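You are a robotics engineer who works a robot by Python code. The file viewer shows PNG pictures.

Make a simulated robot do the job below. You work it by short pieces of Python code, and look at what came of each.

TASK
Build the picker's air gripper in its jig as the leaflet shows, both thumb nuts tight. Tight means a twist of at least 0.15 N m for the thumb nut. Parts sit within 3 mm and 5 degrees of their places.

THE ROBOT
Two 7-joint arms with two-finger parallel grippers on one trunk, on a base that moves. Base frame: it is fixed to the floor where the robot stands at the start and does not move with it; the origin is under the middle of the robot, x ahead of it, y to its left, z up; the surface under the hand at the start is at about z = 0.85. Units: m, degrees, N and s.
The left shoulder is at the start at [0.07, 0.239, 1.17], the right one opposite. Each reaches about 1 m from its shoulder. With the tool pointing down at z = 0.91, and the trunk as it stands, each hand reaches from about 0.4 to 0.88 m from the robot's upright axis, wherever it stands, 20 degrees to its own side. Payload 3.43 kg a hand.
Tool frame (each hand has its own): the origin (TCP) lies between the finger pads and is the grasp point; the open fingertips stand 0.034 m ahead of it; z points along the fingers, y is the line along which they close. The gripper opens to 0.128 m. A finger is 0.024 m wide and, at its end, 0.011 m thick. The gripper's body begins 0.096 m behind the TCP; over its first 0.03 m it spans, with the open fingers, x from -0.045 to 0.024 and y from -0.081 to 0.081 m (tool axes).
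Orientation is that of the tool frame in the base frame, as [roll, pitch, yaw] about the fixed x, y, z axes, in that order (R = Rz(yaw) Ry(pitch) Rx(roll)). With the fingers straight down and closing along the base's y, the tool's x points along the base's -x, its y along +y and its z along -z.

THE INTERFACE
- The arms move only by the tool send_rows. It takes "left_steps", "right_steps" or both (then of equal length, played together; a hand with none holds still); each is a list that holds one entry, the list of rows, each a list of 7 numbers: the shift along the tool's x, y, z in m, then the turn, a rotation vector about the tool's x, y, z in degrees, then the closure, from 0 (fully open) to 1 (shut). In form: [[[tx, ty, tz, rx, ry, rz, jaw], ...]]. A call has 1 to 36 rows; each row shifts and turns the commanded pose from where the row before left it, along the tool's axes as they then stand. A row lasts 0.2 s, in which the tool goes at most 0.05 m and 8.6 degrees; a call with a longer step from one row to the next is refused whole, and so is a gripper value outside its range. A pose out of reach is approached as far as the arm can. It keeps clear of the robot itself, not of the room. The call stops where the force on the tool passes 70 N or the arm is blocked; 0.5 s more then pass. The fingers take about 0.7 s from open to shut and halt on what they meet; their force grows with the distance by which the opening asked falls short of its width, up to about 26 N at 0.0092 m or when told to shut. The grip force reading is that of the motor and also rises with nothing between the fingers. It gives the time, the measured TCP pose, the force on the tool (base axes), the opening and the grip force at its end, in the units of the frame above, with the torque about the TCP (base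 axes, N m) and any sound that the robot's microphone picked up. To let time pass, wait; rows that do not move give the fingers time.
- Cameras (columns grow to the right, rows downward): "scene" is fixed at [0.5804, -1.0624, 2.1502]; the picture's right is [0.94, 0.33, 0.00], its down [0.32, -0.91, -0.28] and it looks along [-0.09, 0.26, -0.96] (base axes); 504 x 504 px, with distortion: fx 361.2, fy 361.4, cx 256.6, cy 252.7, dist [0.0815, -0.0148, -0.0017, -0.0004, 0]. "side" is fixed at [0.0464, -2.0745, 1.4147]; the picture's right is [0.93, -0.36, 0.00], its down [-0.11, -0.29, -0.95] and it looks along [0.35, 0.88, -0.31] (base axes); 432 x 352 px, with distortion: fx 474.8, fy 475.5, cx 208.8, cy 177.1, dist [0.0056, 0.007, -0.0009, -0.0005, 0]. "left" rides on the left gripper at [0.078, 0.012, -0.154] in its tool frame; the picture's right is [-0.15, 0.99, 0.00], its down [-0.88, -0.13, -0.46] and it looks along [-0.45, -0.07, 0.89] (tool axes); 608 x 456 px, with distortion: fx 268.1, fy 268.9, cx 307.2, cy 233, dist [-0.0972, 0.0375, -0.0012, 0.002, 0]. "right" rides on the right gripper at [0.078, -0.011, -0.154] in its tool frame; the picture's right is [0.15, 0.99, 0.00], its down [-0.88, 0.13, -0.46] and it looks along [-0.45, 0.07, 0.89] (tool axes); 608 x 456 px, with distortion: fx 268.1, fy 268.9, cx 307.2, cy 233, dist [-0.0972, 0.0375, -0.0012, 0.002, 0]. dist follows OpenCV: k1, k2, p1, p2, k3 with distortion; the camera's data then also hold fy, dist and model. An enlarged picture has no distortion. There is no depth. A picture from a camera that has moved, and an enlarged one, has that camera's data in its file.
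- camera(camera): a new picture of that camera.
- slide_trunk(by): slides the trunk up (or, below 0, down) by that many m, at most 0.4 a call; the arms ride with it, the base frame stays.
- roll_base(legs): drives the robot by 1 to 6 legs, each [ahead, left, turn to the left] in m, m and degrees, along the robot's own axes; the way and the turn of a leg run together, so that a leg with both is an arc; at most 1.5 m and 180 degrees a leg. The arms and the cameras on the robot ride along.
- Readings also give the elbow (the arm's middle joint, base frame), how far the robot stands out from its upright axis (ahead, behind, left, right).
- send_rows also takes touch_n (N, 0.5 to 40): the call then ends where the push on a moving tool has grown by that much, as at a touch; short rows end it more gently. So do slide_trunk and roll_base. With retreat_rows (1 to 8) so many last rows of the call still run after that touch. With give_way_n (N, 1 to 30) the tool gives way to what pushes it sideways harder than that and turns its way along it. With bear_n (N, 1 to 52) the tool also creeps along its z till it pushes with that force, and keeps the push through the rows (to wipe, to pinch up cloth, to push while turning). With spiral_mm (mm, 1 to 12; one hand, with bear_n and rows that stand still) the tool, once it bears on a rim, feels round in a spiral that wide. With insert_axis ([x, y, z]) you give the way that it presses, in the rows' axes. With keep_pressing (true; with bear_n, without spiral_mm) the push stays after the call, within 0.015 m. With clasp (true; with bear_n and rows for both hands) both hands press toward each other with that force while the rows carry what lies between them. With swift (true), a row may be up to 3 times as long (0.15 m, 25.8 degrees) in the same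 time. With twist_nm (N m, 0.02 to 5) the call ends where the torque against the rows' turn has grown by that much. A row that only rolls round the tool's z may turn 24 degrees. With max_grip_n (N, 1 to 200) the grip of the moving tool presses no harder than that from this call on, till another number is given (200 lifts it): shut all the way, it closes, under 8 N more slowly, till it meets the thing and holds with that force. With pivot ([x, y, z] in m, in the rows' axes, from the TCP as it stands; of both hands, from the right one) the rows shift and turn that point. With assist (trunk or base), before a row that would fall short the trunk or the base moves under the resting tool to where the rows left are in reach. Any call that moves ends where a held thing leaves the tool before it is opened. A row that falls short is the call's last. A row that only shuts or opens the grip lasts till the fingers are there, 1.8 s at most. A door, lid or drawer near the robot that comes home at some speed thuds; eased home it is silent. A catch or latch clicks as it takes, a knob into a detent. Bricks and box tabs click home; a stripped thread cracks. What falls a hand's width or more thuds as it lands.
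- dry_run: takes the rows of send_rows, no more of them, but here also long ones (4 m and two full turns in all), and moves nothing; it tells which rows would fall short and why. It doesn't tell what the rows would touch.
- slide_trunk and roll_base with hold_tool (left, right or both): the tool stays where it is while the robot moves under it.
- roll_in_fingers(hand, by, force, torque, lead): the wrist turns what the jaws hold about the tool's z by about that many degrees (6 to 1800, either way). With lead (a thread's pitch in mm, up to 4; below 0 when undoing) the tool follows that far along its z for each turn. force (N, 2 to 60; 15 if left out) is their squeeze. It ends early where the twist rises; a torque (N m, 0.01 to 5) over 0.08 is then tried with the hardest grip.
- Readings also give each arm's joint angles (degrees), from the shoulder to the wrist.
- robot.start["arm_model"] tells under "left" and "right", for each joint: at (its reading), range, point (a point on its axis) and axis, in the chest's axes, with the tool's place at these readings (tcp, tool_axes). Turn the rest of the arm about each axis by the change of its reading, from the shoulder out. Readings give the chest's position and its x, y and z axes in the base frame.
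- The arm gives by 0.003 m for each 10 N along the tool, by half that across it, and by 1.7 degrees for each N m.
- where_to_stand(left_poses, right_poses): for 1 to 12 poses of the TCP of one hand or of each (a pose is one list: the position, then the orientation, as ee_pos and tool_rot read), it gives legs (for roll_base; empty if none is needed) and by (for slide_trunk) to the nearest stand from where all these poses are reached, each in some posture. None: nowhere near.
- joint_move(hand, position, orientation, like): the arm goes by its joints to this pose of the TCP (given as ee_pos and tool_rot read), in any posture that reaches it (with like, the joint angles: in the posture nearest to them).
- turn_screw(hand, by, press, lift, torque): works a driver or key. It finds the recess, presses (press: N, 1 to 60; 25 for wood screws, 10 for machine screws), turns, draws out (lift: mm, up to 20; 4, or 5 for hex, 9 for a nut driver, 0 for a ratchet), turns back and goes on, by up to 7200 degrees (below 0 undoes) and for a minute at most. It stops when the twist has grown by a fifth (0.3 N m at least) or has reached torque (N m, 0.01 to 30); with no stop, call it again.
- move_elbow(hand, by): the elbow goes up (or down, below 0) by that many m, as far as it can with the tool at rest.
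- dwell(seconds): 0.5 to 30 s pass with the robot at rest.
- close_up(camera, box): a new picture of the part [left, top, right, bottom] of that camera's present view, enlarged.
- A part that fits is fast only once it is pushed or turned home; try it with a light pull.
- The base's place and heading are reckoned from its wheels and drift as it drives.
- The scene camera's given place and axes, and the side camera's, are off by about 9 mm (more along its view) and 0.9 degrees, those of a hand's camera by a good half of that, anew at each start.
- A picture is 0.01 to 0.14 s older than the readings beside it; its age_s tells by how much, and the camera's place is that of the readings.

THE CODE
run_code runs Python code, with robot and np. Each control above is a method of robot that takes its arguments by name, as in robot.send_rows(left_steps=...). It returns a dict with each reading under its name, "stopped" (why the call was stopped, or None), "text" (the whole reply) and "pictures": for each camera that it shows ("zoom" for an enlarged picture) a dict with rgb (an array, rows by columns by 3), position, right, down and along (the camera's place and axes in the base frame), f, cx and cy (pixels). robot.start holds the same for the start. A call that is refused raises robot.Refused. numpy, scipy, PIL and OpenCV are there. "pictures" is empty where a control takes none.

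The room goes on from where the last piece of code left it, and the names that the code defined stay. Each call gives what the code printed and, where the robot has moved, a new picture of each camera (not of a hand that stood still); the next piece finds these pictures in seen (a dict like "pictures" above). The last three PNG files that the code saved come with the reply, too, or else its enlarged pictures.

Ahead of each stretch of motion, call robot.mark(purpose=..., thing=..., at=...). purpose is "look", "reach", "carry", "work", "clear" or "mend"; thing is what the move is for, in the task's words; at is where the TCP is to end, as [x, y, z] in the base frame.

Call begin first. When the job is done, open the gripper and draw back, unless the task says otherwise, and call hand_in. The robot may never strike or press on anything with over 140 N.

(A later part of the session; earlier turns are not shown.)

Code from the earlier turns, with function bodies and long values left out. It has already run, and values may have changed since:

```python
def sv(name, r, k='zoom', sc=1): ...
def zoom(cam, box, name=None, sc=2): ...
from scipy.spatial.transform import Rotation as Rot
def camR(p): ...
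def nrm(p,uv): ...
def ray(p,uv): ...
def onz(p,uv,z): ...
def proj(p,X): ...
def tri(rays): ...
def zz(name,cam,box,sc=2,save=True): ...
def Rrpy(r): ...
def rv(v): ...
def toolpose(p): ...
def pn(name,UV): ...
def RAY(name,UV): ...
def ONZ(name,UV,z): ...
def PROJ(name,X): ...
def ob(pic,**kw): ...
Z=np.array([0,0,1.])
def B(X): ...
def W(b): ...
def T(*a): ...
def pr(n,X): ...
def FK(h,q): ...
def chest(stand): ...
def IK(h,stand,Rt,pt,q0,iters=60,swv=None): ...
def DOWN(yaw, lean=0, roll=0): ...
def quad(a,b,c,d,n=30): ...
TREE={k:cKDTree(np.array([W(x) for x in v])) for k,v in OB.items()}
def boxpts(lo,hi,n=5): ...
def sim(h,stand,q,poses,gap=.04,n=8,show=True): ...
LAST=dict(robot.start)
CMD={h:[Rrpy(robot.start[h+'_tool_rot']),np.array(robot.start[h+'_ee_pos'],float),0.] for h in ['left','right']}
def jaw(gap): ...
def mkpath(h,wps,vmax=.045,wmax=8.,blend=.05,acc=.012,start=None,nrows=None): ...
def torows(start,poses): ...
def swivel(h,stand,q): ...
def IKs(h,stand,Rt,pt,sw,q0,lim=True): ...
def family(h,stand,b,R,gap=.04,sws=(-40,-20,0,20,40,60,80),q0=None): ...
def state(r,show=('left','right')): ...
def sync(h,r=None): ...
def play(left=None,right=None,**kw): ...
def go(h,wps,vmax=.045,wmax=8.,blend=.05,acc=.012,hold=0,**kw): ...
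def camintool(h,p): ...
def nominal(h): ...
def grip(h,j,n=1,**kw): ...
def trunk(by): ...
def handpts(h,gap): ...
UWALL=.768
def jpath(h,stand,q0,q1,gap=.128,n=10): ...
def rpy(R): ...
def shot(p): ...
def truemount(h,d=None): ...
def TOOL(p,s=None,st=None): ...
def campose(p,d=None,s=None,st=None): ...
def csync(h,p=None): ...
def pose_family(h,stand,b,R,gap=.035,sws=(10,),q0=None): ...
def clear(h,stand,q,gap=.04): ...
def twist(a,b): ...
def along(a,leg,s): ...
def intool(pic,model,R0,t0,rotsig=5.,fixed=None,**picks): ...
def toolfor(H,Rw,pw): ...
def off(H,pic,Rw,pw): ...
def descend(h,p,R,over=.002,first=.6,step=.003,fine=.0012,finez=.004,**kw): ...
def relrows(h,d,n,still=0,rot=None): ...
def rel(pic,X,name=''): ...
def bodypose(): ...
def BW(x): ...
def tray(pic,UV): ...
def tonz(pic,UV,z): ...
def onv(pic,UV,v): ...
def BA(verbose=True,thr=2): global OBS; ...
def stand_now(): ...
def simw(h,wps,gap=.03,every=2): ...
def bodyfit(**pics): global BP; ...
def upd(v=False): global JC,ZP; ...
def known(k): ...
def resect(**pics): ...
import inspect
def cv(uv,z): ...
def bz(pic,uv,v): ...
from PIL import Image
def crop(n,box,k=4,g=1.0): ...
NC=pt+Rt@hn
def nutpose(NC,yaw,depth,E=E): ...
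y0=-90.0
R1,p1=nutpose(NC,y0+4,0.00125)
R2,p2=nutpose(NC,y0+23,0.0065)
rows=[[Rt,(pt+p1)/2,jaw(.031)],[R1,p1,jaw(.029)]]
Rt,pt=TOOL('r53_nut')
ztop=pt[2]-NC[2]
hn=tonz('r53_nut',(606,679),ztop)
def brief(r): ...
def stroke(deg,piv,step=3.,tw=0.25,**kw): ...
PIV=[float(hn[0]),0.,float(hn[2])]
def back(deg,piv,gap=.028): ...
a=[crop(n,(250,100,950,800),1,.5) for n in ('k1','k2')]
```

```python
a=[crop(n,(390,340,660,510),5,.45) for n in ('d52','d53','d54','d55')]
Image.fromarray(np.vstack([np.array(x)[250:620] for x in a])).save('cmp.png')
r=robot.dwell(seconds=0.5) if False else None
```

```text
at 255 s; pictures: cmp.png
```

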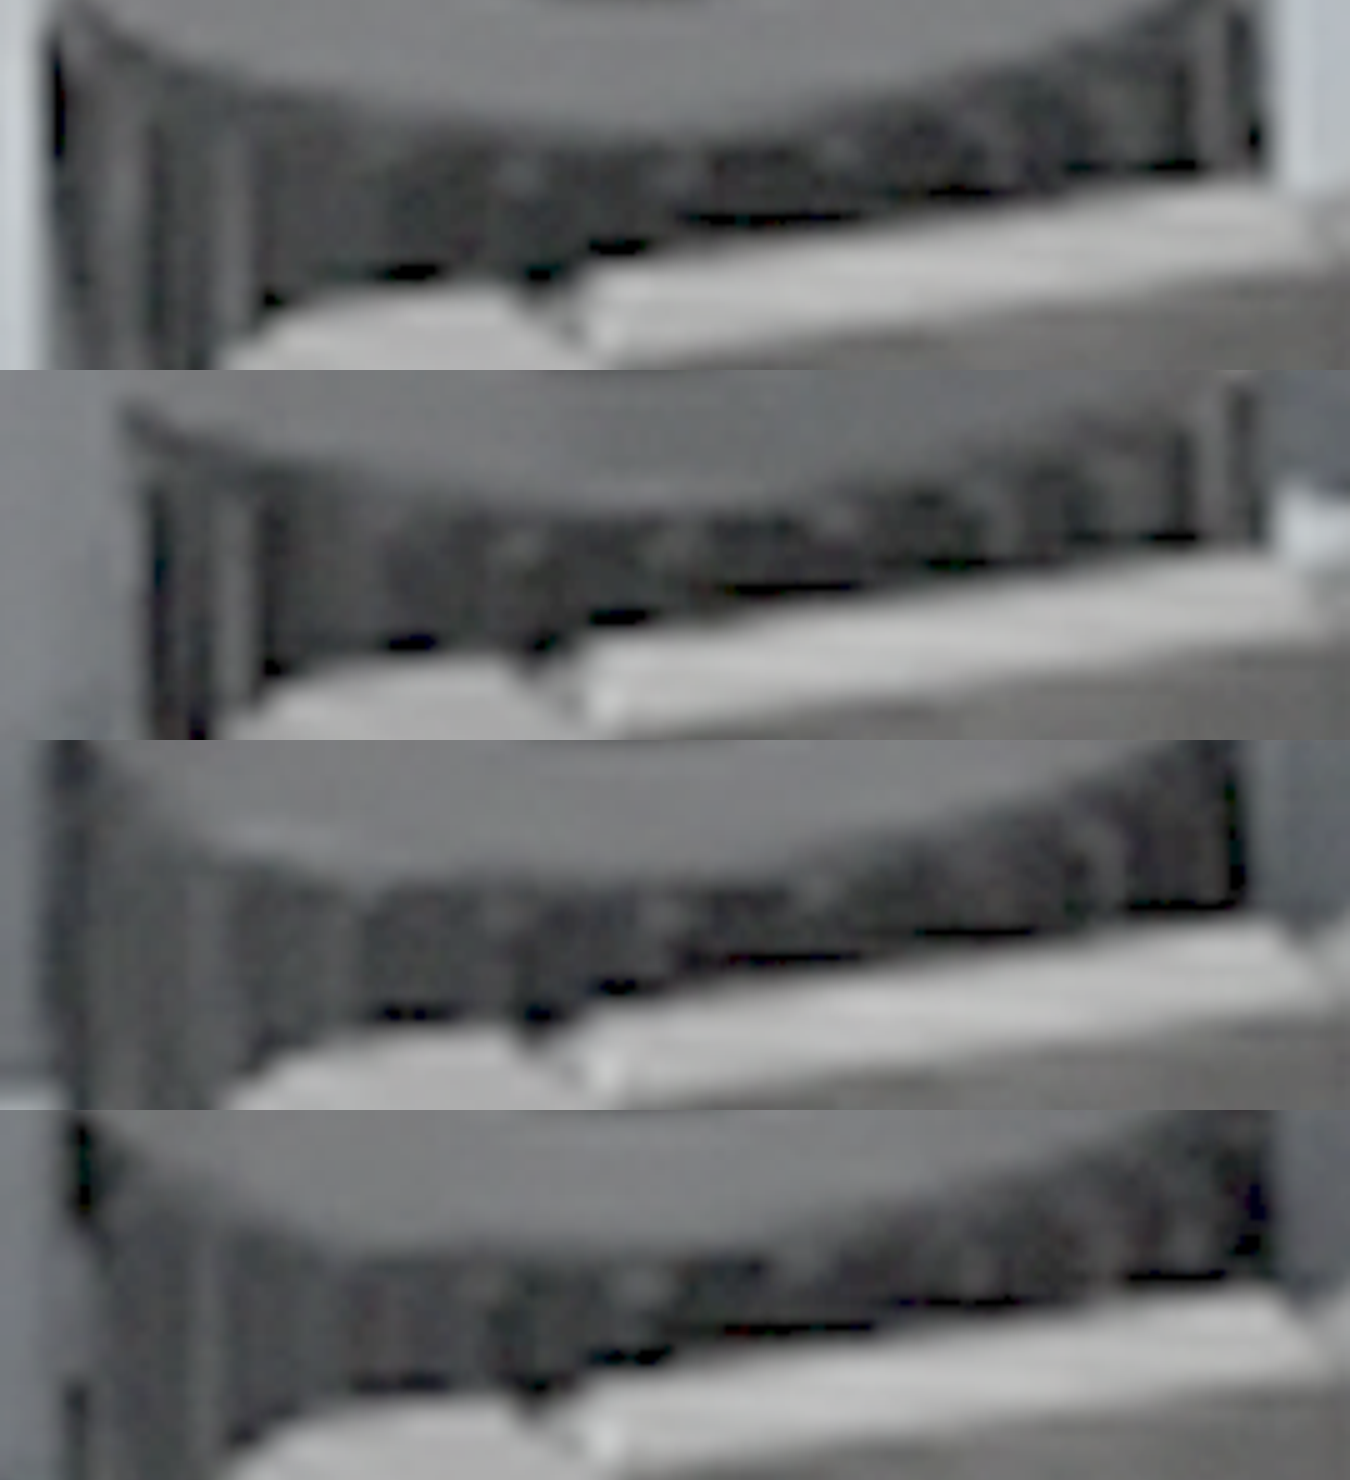

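```python
q=robot.camera(camera='side'); print({k:v for k,v in q.items() if k!='pictures'})
```

```text
{'stopped': None, 'text': 'taken', 'taken': ''}
at 255 s; pictures: none, as the robot has not moved
```

```python
def tz(r,piv=None):
    piv=PIV if piv is None else piv
    R=Rot.from_euler('xyz',r['right_tool_rot'],degrees=True).as_matrix(); F=np.array(r['right_force']); Tq=np.array(r['right_ft_torque'])
    return round(float((Tq-np.cross(R@np.array(piv),F))[2]),3)
r=robot.send_rows(right_steps=[[[0,0,0,0,0,0,1.0],[0,0,0,0,0,1.5,1.0],[0,0,0,0,0,1.5,1.0]]],pivot=PIV,max_grip_n=200); brief(r); print(tz(r))
for i in range(2):
    r=robot.send_rows(right_steps=[[[0,0,0,0,0,1.5,1.0]]*2],pivot=PIV); brief(r); print(tz(r))
zz('k3','right',[278,205,330,244],save=False); zz('d56','side',[131,169,151,185],sc=2.5,save=False)
a=[crop(n,(250,100,950,500),1,.5) for n in ('k2','k3')]
b=[np.array(crop(n,(390,340,670,510),5,.45))[250:620] for n in ('d55','d56')]
Image.fromarray(np.vstack([np.hstack([np.array(x) for x in a])]+b)).save('cmp.png')
```

```text
time: 256.0 | right_tool_rot: [-179.8, -0.2, 78.0] | right_force: [-2.0, 0.7, 3.4] | right_ft_torque: [0.01, 0.07, 0.13] | right_finger_gap: 0.0203 | right_gripper_force: 25.8
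0.147
time: 256.7 | right_tool_rot: [179.9, -0.2, 74.8] | right_force: [-0.3, -0.2, 1.8] | right_ft_torque: [0.0, 0.09, 0.14] | right_finger_gap: 0.0203 | right_gripper_force: 25.1
0.142
time: 257.5 | right_tool_rot: [179.9, 0.0, 72.0] | right_force: [-0.9, -1.4, 1.9] | right_ft_torque: [-0.1, 0.06, 0.14] | right_finger_gap: 0.0203 | right_gripper_force: 25.8
0.144
at 257 s; pictures: scene, right, side, cmp.png
```

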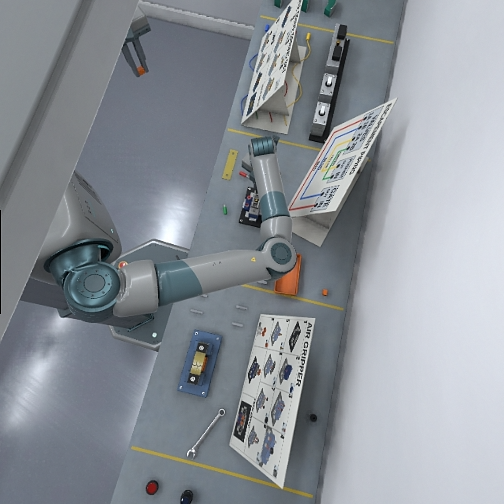

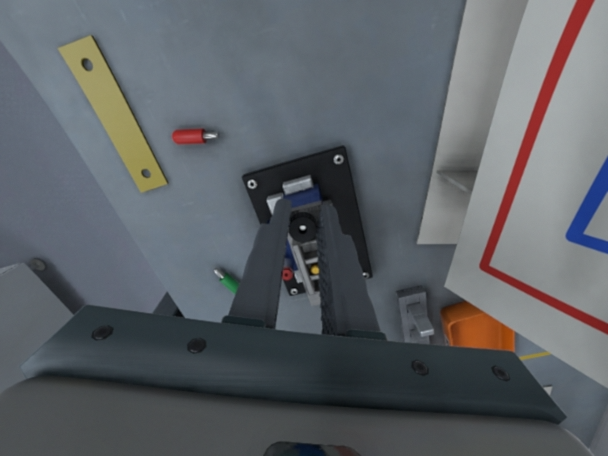

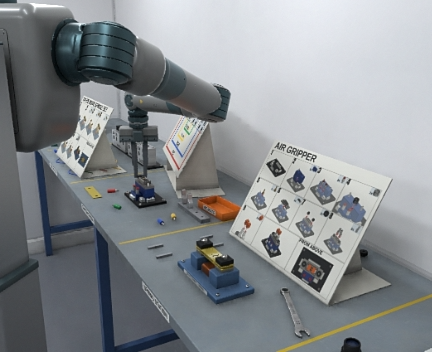

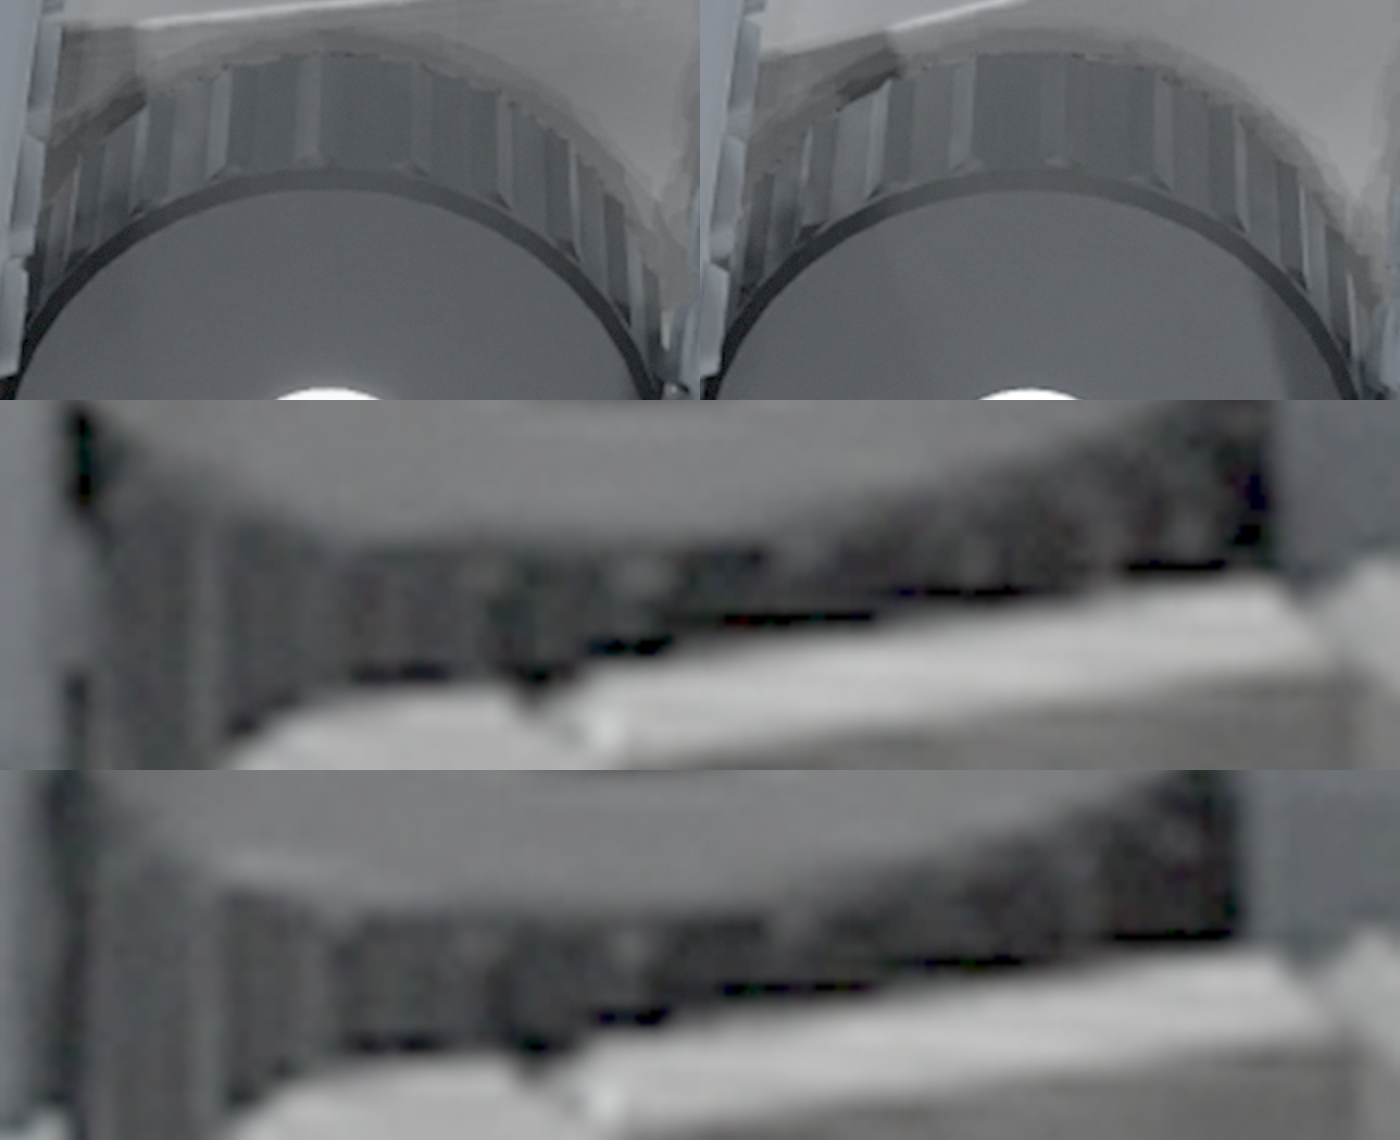

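```python
r=back(44,PIV); print(tz(r))
r=stroke(40,PIV,step=4.,tw=0.2); print(tz(r))
zz('d57','side',[131,169,151,185],sc=2.5,save=False); zz('r57_nut','right',[214,130,394,265])
b=[np.array(crop(n,(390,340,670,510),5,.45))[250:620] for n in ('d56','d57')]
Image.fromarray(np.vstack(b)).save('cmp.png')
```

```text
time: 260.4 | right_tool_rot: [179.8, 0.0, 115.3] | right_force: [-1.5, 2.3, 1.0] | right_mean force: [0.09, 0.56, 0.27] | right_ft_torque: [0.03, -0.01, 0.01] | right_finger_gap: 0.0201 | right_gripper_force: 26.2
0.013
time: 261.3 | right_tool_rot: [179.7, 0.0, 111.9] | right_force: [-0.8, 1.9, -0.7] | right_ft_torque: [0.1, 0.02, -0.11] | right_finger_gap: 0.0201 | right_gripper_force: 25.5 | stopped in row 3 (right hand): the torque grew by the amount asked; the commanded pose is now the measured one
t 261.3 stopped: stopped in row 3 (right hand): the torque grew by the amount asked; the commanded pose is now the measured one | chest [0.0061, -0.952, 1.364]
  extra {"right joints allow a turn about the tool's z of": [180.0, -180.0], 'stopped in row 3 (right hand)': 'the torque grew by the amount asked; the commanded pose is now the measured one'}
-0.11
r57_nut.png (1216, 908)
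at 261 s; pictures: scene, right, side, r57_nut.png, cmp.png
```

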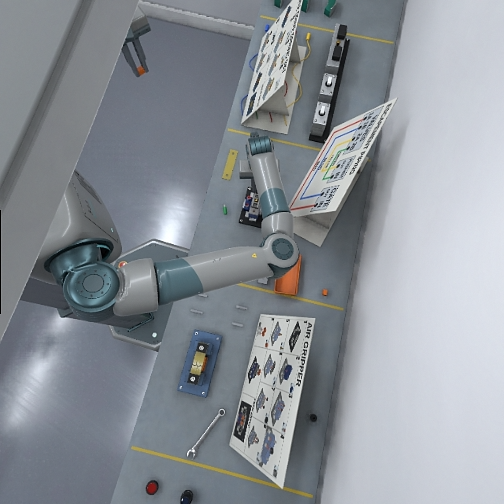

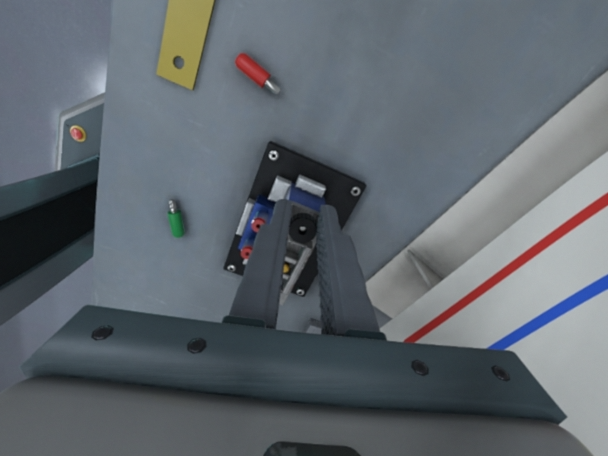

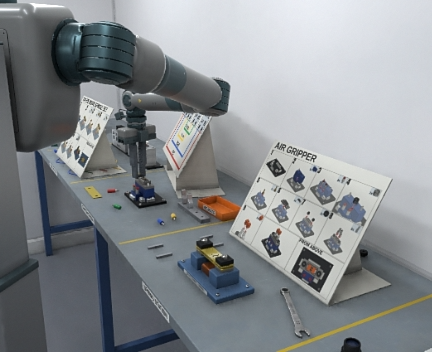

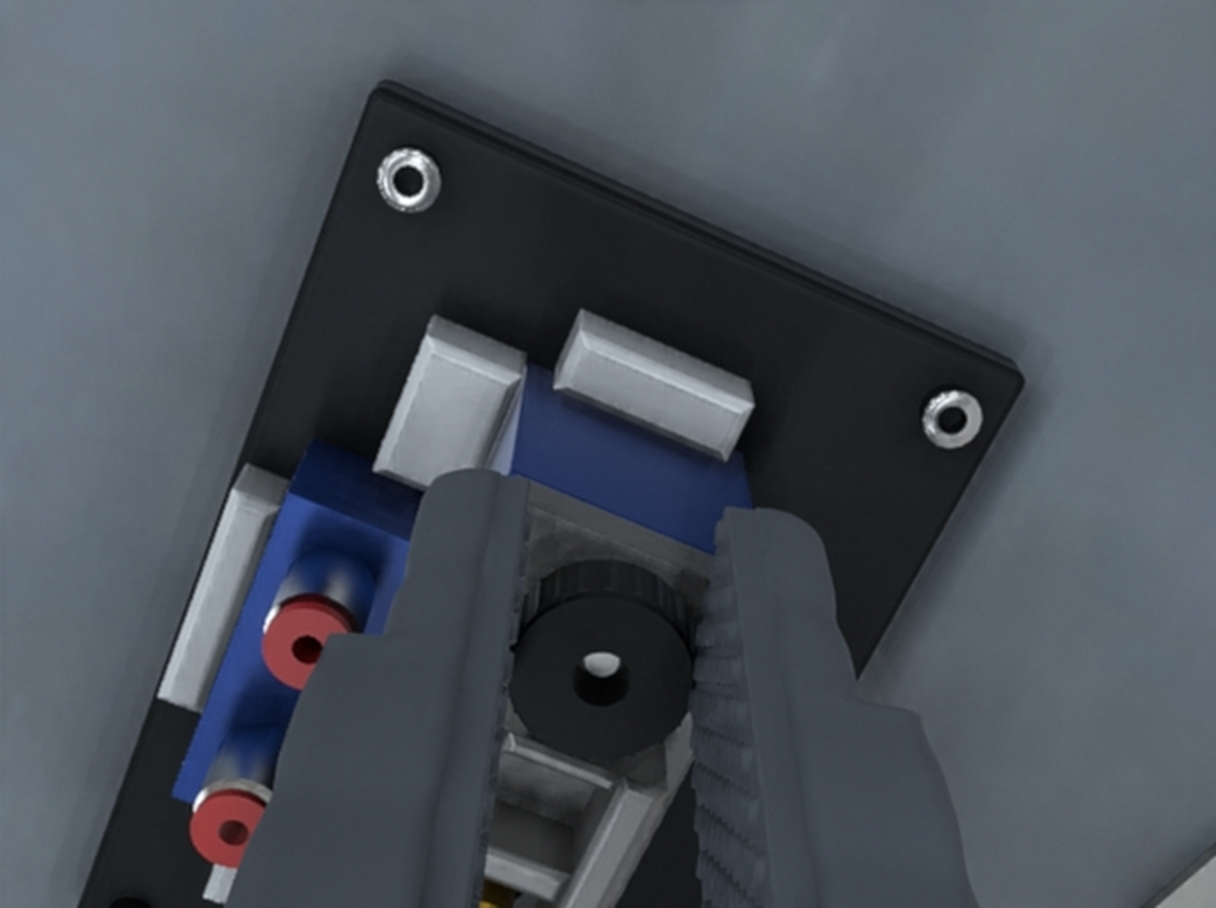

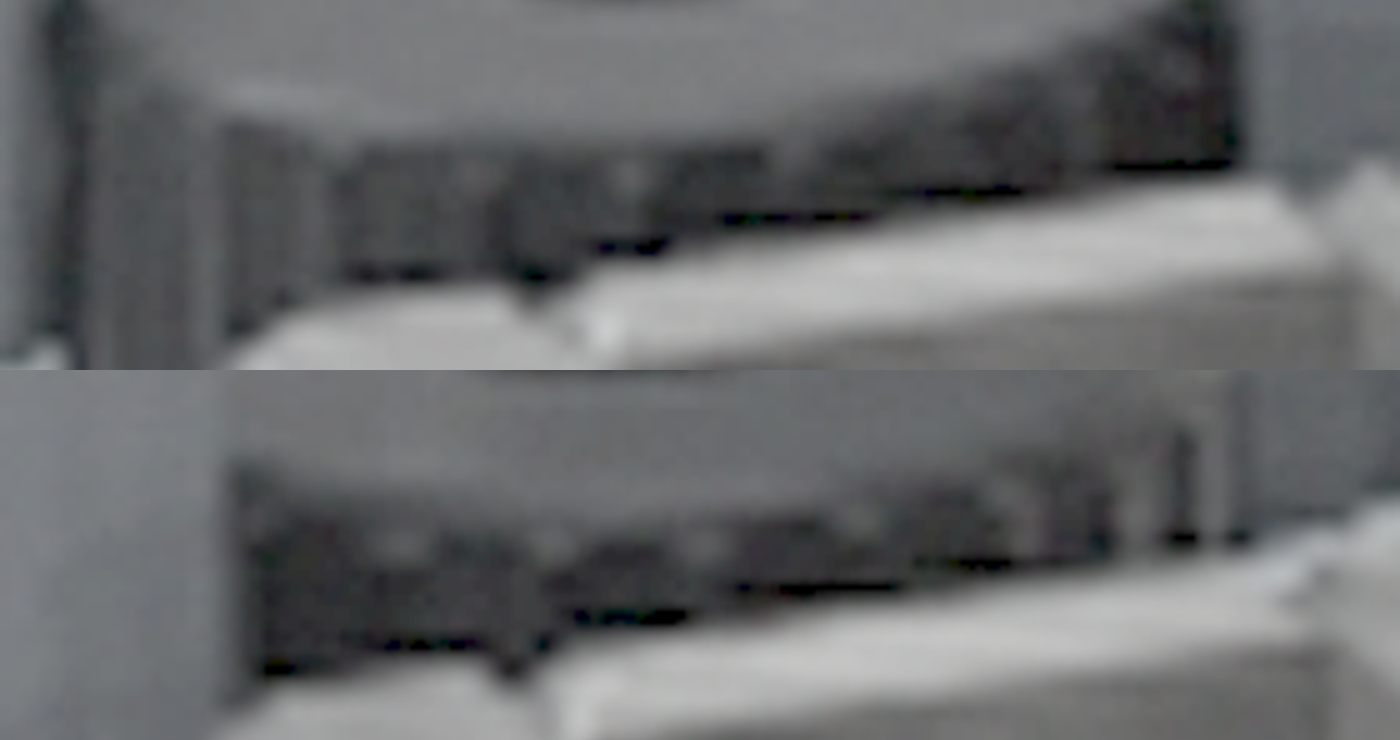

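```python
zz('k4','right',[278,205,330,244],save=False)
r=robot.send_rows(right_steps=[[[0,0,0,0,0,4.5,1.0]]*8],pivot=PIV); brief(r); print(tz(r))
zz('d58','side',[131,169,151,185],sc=2.5,save=False); zz('k5','right',[278,205,330,244],save=False)
a=[crop(n,(250,100,950,500),1,.5) for n in ('k4','k5')]
b=[np.array(crop(n,(390,340,670,510),5,.45))[250:620] for n in ('d57','d58')]
Image.fromarray(np.vstack([np.hstack([np.array(x) for x in a])]+b)).save('cmp.png')
```

```text
time: 263.4 | right_tool_rot: [179.6, -0.1, 76.5] | right_force: [1.2, 0.0, 3.4] | right_ft_torque: [0.0, -0.01, 0.11] | right_finger_gap: 0.0205 | right_gripper_force: 25.5
0.1
at 263 s; pictures: scene, right, side, cmp.png
```

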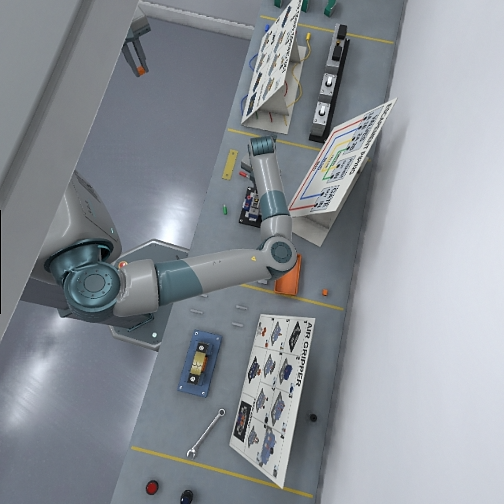

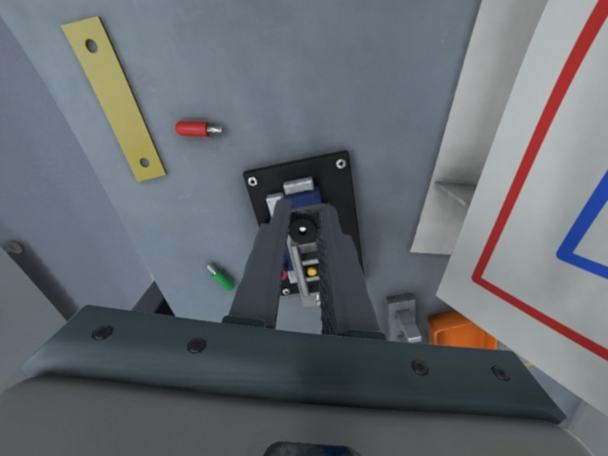

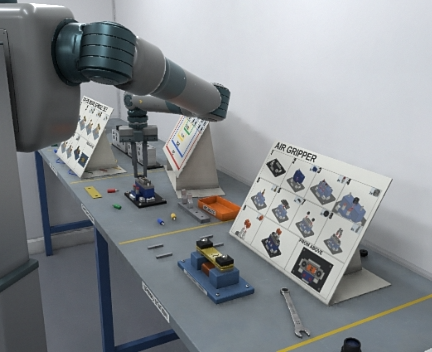

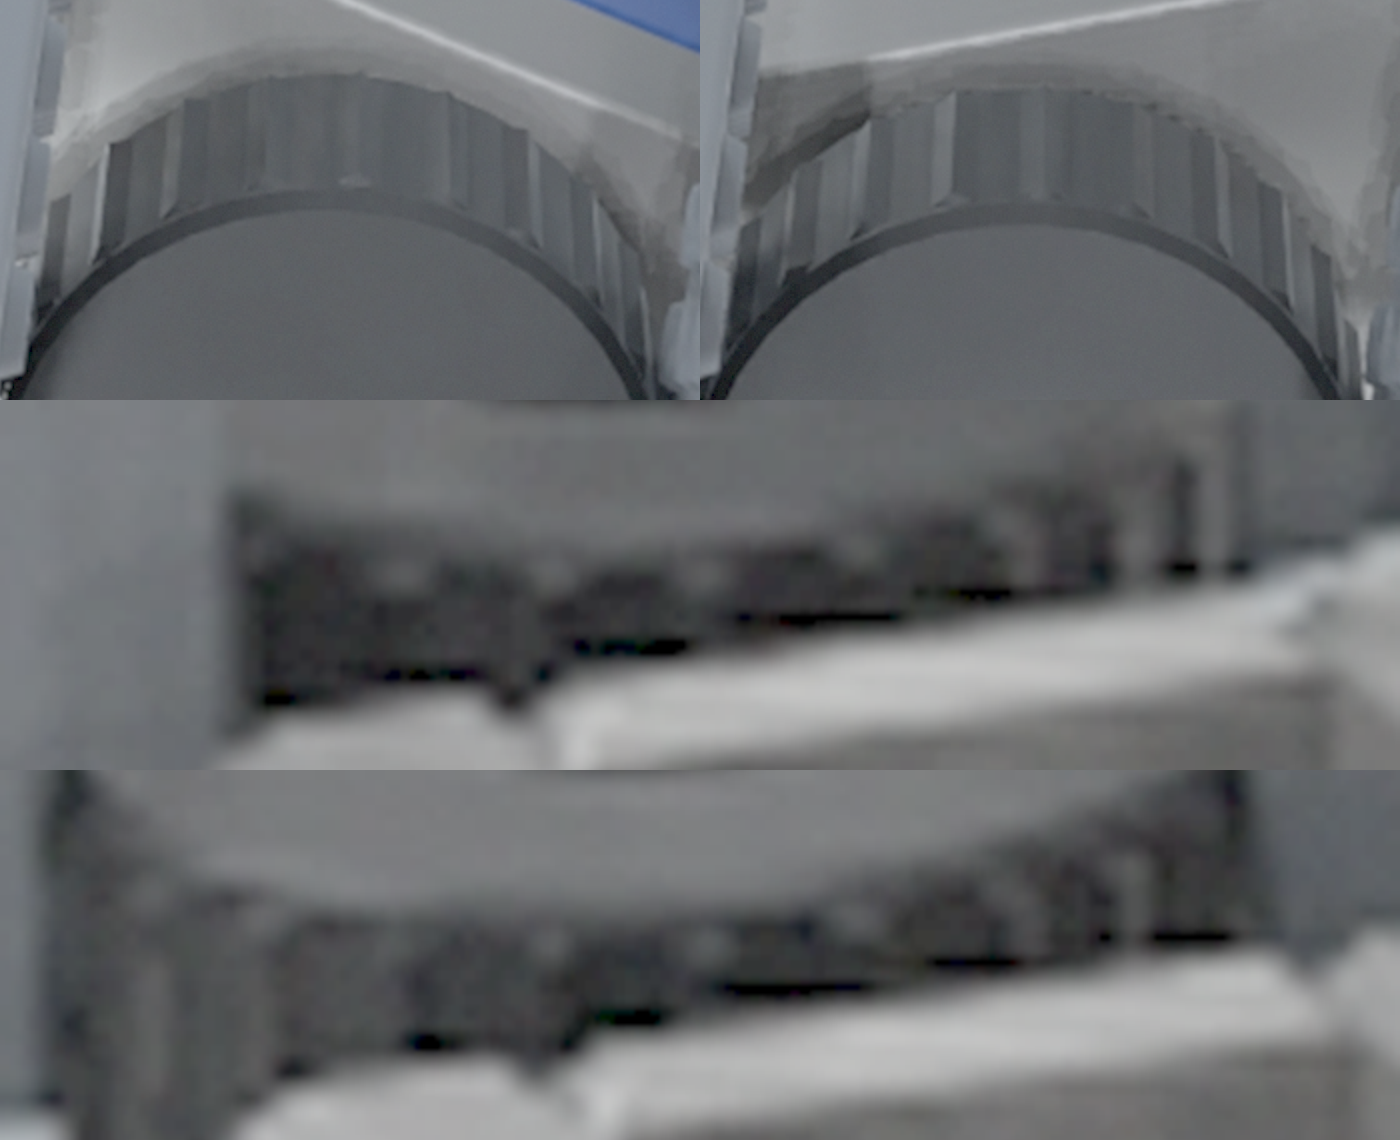

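```python
zz('s59_nut2','scene',[290,395,336,441]); zz('d59_nut2','side',[330,215,410,285],sc=2.5)
```

```text
s59_nut2.png (1008, 1008)
d59_nut2.png (1080, 872)
at 263 s; pictures: s59_nut2.png, d59_nut2.png
```

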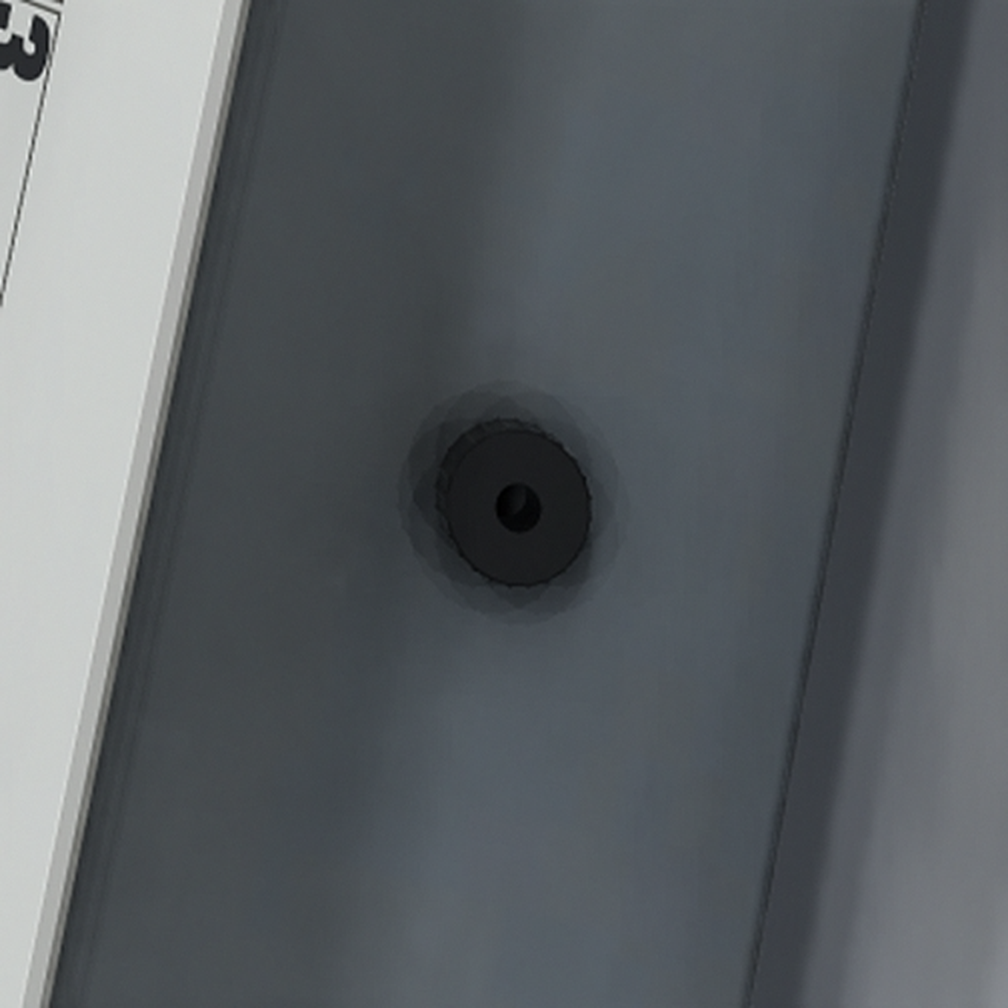

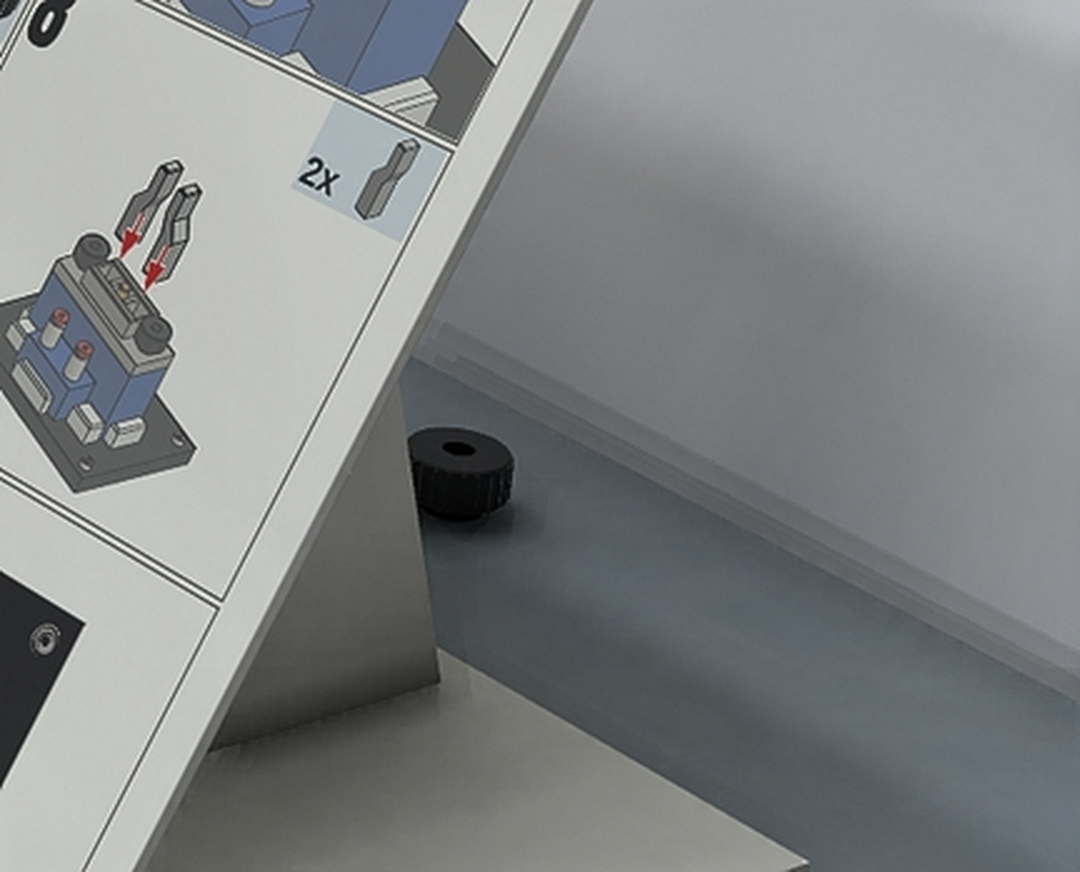

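```python
X,e=T('s59_nut2',(518,507),'d59_nut2',(458,449)); print(B(X),e); N2=ONZ('s59_nut2',(518,507),0.8638); print(B(N2), B(ONZ('d59_nut2',(458,449),.8638)))
print('table back edge',B(ONZ('s59_nut2',(830,507),.85)),'wall line',B(ONZ('s59_nut2',(880,507),.85)), UWALL)
print(list(TREE))
for k,t in TREE.items(): D=np.array([B(x) for x in t.data]); print(k,D.min(0).round(3),D.max(0).round(3))
D=np.array([B(x) for x in TREE['AG'].data]); top=D[D[:,2]>1.10]; print(top[[0,-1]],top[:,0].max())
Rt,pt=csync('right'); CMD['right'][2]=1.0; print(B(pt))
def simv(h,wps,gap=.03,q=None,every=1,start=None):
    st=stand_now(); q=np.array(LAST[h+'_joint angles']) if q is None else q
    for i,(R,p,j) in enumerate(mkpath(h,wps,start=start)):
        q,e=IK(h,st,R,p,q); c,el=clear(h,st,q,gap)
        if i%every==0: print(i,B(p).round(3),'e%.3f'%e,el.round(2),c)
    print(q.round(0),c); return q
wps=[(pt+Z*0.05,None,None),(W((0.42,-0.80,1.10)),DOWN(-90),None),(W((0.56,-0.95,1.18)),None,None),(W((0.695,-1.272,1.18)),None,None),(W((0.695,-1.272,0.96)),None,None),(W((0.707,-1.272,0.893)),DOWN(-90,3),None)]
q=simv('right',wps)
```

```text
[ 0.7121 -1.2717  0.8613] [0.6, 0.6]
[ 0.7121 -1.2718  0.8638] [ 0.7075 -1.2752  0.8638]
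table back edge [ 0.76   -1.2626  0.85  ] wall line [ 0.7672 -1.2609  0.85  ] 0.768
['AG', 'ESC', 'CH', 'valve']
AG [ 0.469 -1.414  0.852] [ 0.622 -0.99   1.11 ]
ESC [ 0.461 -0.696  0.923] [ 0.722 -0.249  1.187]
CH [ 0.217 -0.274  0.852] [0.368 0.16  1.115]
valve [ 0.49 -0.26  0.96] [0.55 0.22 0.96]
[[ 0.622  -0.99    1.11  ]
 [ 0.6123 -1.414   1.1002]] 0.6219999999999999
[ 0.3631 -0.5594  0.9532]
0 [ 0.363 -0.559  0.96 ] e0.000 [ 0.47 -0.88  1.22] {'hand-ESC': 0.093, 'fore-ESC': 0.132, 'upper-AG': 0.16}
1 [ 0.363 -0.559  0.978] e0.000 [ 0.47 -0.88  1.23] {'hand-ESC': 0.095, 'fore-ESC': 0.136, 'upper-AG': 0.163}
2 [ 0.365 -0.567  1.002] e0.000 [ 0.48 -0.88  1.24] {'hand-ESC': 0.1, 'fore-ESC': 0.141, 'upper-AG': 0.161}
3 [ 0.373 -0.601  1.02 ] e0.000 [ 0.5  -0.92  1.25] {'hand-ESC': 0.094, 'upper-AG': 0.143, 'fore-ESC': 0.146}
4 [ 0.383 -0.641  1.036] e0.000 [ 0.51 -0.95  1.26] {'hand-ESC': 0.085, 'upper-AG': 0.13, 'fore-AG': 0.135}
5 [ 0.392 -0.682  1.052] e0.000 [ 0.53 -0.99  1.27] {'hand-ESC': 0.083, 'upper-AG': 0.128, 'fore-AG': 0.133}
6 [ 0.402 -0.722  1.069] e0.000 [ 0.53 -1.03  1.28] {'hand-ESC': 0.095, 'upper-AG': 0.133, 'fore-AG': 0.138}
7 [ 0.411 -0.763  1.085] e0.000 [ 0.54 -1.07  1.29] {'hand-ESC': 0.117, 'upper-AG': 0.142, 'fore-AG': 0.147}
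8 [ 0.427 -0.8    1.101] e0.000 [ 0.54 -1.12  1.31] {'hand-ESC': 0.136, 'upper-AG': 0.154, 'fore-AG': 0.159}
9 [ 0.451 -0.833  1.117] e0.000 [ 0.53 -1.16  1.32] {'hand-ESC': 0.147, 'upper-AG': 0.167, 'fore-AG': 0.172}
10 [ 0.479 -0.863  1.134] e0.000 [ 0.53 -1.2   1.33] {'hand-AG': 0.149, 'hand-ESC': 0.162, 'upper-AG': 0.181}
11 [ 0.507 -0.893  1.15 ] e0.000 [ 0.52 -1.23  1.34] {'hand-AG': 0.116, 'hand-ESC': 0.168, 'upper-wall': 0.191}
12 [ 0.535 -0.924  1.166] e0.000 [ 0.51 -1.26  1.35] {'hand-AG': 0.083, 'hand-wall': 0.17, 'hand-ESC': 0.184}
13 [ 0.56  -0.958  1.177] e0.000 [ 0.49 -1.28  1.36] {'hand-AG': 0.052, 'hand-wall': 0.145, 'wrist-wall': 0.162}
14 [ 0.58  -0.997  1.18 ] e0.000 [ 0.47 -1.31  1.36] {'hand-AG': 0.04, 'hand-wall': 0.125, 'wrist-wall': 0.143}
15 [ 0.597 -1.038  1.18 ] e0.000 [ 0.45 -1.34  1.36] {'hand-AG': 0.036, 'hand-wall': 0.108, 'wrist-wall': 0.126}
16 [ 0.614 -1.079  1.18 ] e0.000 [ 0.44 -1.36  1.37] {'hand-AG': 0.037, 'hand-wall': 0.091, 'wrist-wall': 0.109}
17 [ 0.631 -1.12   1.18 ] e0.000 [ 0.42 -1.38  1.37] {'hand-AG': 0.036, 'hand-wall': 0.074, 'wrist-wall': 0.092}
18 [ 0.649 -1.161  1.18 ] e0.000 [ 0.41 -1.39  1.37] {'hand-AG': 0.036, 'hand-wall': 0.056, 'wrist-wall': 0.076}
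19 [ 0.666 -1.202  1.18 ] e0.000 [ 0.4  -1.4   1.38] {'hand-wall': 0.039, 'hand-AG': 0.041, 'wrist-wall': 0.059}
20 [ 0.682 -1.242  1.178] e0.000 [ 0.39 -1.41  1.38] {'hand-wall': 0.023, 'wrist-wall': 0.043, 'fore-wall': 0.049}
21 [ 0.692 -1.266  1.16 ] e0.000 [ 0.39 -1.41  1.38] {'hand-wall': 0.013, 'wrist-wall': 0.034, 'fore-wall': 0.039}
22 [ 0.695 -1.272  1.122] e0.000 [ 0.39 -1.41  1.38] {'hand-wall': 0.01, 'wrist-wall': 0.032, 'fore-wall': 0.036}
23 [ 0.695 -1.272  1.077] e0.000 [ 0.39 -1.41  1.37] {'hand-wall': 0.01, 'wrist-wall': 0.032, 'fore-wall': 0.036}
24 [ 0.695 -1.272  1.032] e0.000 [ 0.4  -1.4   1.37] {'hand-wall': 0.01, 'hand-AG': 0.022, 'wrist-wall': 0.032}
25 [ 0.695 -1.272  0.988] e0.000 [ 0.41 -1.39  1.36] {'hand-wall': 0.01, 'hand-AG': 0.013, 'wrist-wall': 0.032}
26 [ 0.698 -1.272  0.947] e0.000 [ 0.42 -1.38  1.35] {'hand-wall': 0.008, 'hand-AG': 0.024, 'wrist-wall': 0.031}
27 [ 0.703 -1.272  0.917] e0.000 [ 0.43 -1.37  1.34] {'hand-wall': 0.006, 'wrist-wall': 0.032, 'fore-wall': 0.036}
28 [ 0.706 -1.272  0.899] e0.000 [ 0.44 -1.36  1.33] {'hand-wall': 0.004, 'fore-AG': 0.026, 'wrist-wall': 0.032}
29 [ 0.707 -1.272  0.893] e0.000 [ 0.44 -1.36  1.33] {'hand-wall': 0.003, 'fore-AG': 0.022, 'wrist-wall': 0.032}
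[  62.   86. -101.   73.  -81.   49.  -63.] {'hand-wall': 0.003, 'fore-AG': 0.022, 'wrist-wall': 0.032}
at 263 s; pictures: none, as the robot has not moved
```

```python
N2=W((0.7112,-1.2725,0.8638))
st=stand_now(); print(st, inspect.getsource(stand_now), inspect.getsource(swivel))
q0=q.copy(); print('sw now',swivel('right',st,q0))
for dz in (0,0.09):
  s2=list(st); s2[-1]=s2[-1]+dz
  for lean in (3,5,7):
    for sw in (10,25,40,55,70):
        R=DOWN(-90,lean); p=N2-W((0.001,0,0))-R@np.array([0,0,.029])
        qq,e=IKs('right',tuple(s2),R,p,sw,q0); c,el=clear('right',tuple(s2),qq,.03)
        print(dz,lean,sw,'e%.3f'%e,qq.round(0),el.round(2),c)
```

```text
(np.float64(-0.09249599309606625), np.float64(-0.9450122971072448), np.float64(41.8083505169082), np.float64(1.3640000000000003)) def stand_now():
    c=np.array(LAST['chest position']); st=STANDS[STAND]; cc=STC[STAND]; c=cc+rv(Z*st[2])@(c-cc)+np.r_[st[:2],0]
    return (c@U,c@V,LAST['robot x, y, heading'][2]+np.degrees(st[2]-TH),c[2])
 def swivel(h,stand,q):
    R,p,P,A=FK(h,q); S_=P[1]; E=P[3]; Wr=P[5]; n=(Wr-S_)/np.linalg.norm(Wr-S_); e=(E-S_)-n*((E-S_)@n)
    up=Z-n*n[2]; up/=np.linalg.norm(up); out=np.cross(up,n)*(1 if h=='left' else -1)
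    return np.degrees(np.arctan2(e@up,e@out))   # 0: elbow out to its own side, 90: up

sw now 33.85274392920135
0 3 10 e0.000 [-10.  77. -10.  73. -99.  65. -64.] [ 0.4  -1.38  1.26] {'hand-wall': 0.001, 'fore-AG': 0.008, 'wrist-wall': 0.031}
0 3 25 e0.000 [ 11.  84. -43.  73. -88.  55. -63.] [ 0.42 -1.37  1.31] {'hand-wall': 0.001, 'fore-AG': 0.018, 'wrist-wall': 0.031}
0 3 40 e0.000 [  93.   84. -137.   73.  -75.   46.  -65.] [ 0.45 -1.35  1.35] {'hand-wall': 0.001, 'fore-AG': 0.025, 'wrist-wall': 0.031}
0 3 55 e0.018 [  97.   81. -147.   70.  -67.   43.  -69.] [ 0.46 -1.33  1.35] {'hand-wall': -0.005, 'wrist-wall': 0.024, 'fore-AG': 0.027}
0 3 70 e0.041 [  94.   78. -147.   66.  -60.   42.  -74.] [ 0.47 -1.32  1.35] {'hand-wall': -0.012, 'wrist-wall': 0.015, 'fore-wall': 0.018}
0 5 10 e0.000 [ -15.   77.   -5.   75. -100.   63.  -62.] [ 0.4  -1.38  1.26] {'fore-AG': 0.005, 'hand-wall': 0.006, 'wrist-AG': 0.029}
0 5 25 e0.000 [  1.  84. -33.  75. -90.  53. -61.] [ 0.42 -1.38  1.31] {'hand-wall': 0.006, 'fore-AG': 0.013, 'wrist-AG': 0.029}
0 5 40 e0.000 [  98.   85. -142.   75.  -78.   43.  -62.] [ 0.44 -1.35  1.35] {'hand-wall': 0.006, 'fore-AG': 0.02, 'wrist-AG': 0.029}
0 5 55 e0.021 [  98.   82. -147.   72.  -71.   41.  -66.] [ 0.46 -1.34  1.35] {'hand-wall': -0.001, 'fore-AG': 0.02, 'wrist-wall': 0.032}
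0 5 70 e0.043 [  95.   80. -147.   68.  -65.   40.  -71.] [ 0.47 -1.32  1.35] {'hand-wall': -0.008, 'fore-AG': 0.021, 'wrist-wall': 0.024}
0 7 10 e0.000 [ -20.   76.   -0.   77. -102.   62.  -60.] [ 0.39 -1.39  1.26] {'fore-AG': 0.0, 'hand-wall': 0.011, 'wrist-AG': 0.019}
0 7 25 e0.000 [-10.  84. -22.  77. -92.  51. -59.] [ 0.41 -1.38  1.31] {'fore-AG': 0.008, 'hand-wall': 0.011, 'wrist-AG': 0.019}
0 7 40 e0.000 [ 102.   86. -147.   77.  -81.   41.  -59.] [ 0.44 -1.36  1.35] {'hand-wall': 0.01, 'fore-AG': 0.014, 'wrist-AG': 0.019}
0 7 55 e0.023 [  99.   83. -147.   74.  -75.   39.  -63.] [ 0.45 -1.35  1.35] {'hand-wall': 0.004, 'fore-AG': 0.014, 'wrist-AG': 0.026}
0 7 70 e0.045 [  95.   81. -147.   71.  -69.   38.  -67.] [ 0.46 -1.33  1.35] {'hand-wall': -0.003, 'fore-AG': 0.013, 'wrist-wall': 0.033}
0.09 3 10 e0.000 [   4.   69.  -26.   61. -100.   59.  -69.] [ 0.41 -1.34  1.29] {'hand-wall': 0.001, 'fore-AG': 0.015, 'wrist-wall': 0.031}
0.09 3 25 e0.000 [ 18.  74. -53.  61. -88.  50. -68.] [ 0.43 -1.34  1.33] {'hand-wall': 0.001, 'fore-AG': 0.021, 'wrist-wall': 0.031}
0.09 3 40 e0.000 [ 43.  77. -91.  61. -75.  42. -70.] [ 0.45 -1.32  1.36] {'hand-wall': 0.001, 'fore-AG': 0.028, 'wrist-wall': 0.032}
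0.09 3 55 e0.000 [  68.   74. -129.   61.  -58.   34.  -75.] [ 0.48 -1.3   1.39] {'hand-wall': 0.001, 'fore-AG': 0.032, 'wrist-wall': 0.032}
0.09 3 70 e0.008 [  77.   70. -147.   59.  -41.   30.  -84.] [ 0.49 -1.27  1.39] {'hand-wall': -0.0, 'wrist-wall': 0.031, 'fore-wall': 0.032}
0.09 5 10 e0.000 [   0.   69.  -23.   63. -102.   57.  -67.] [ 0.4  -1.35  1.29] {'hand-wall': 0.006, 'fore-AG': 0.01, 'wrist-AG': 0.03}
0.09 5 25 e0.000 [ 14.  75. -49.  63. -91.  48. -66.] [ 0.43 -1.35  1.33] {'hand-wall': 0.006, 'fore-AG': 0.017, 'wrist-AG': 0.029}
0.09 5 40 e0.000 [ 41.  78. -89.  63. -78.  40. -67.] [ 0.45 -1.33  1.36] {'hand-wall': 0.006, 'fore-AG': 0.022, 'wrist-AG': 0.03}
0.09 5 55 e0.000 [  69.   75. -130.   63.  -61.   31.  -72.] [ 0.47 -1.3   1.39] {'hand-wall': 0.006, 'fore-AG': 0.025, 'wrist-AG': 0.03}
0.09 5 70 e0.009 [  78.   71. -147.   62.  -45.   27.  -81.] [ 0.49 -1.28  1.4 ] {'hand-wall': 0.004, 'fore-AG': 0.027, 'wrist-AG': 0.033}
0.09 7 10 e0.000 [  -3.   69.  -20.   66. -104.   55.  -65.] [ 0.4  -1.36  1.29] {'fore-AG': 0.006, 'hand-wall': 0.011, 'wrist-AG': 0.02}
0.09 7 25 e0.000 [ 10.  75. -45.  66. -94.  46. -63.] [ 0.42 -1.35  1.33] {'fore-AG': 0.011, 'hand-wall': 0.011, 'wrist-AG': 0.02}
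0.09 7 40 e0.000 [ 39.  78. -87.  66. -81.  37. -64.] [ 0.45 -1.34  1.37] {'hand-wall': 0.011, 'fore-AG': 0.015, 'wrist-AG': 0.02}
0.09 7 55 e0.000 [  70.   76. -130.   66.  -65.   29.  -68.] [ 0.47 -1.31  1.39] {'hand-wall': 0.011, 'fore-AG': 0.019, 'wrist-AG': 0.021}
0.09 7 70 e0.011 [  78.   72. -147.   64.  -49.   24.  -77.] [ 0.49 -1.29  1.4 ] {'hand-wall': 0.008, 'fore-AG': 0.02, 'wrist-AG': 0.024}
at 263 s; pictures: none, as the robot has not moved
```

```python
robot.mark(purpose='clear',thing='thumb nut',at=[float(x) for x in pt+Z*0.05])
r=grip('right',jaw(.030))
robot.mark(purpose='reach',thing='second thumb nut',at=[float(x) for x in N2+Z*0.029])
wps=[(pt+Z*0.07,None,None),(W((0.42,-0.80,1.12)),DOWN(-90),jaw(.036)),(W((0.56,-0.97,1.19)),None,None),(W((0.688,-1.272,1.19)),None,None),(W((0.690,-1.272,1.15)),None,None)]
ps=mkpath('right',wps,vmax=.048,blend=.06); print(len(ps))
d=robot.dry_run(right_steps=[torows(CMD['right'],ps)]); print(d['text'][:400])
r=play(right=ps+[ps[-1]])
zz('r60','right',[154,80,454,305]); zz('s60','scene',[250,350,370,470]); zz('d60','side',[270,60,420,200],sc=2.5)
```

```text
t 264.1 stopped: None | chest [0.0063, -0.9523, 1.364]
  extra {"right joints allow a turn about the tool's z of": [150.0, -220.0]}
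  right uv [ 0.3562 -0.5594  0.9515] -cmd mm [-7.  -0.  -1.7] rot-cmd [-0.09  0.08 -0.4 ] gap 0.0304 grip 0.1 F [-0.1 -0.1 -0.9] T [0.01, 0.0, 0.02]
     q [68.9, 15.5, -85.8, 88.0, -110.7, 87.9, 44.4] elbow [ 0.462 -0.884  1.214] sw -11
24
every row is in reach
t 270.4 stopped: None | chest [0.0068, -0.9564, 1.3615]
  extra {"right joints allow a turn about the tool's z of": [230.0, -110.0]}
  right uv [ 0.6809 -1.2761  1.147 ] -cmd mm [-9.1 -4.1 -3. ] rot-cmd [0.4 0.1 0. ] gap 0.0358 grip 0.1 F [ 0.6  0.7 -0.2] T [0.01, -0.02, -0.01]
     q [74.3, 99.2, -74.3, 88.3, -87.1, 90.0, -58.5] elbow [ 0.376 -1.423  1.379] sw 1
r60.png (1216, 908)
s60.png (1008, 1008)
d60.png (1080, 872)
at 270 s; pictures: scene, right, side, r60.png, s60.png, d60.png
```

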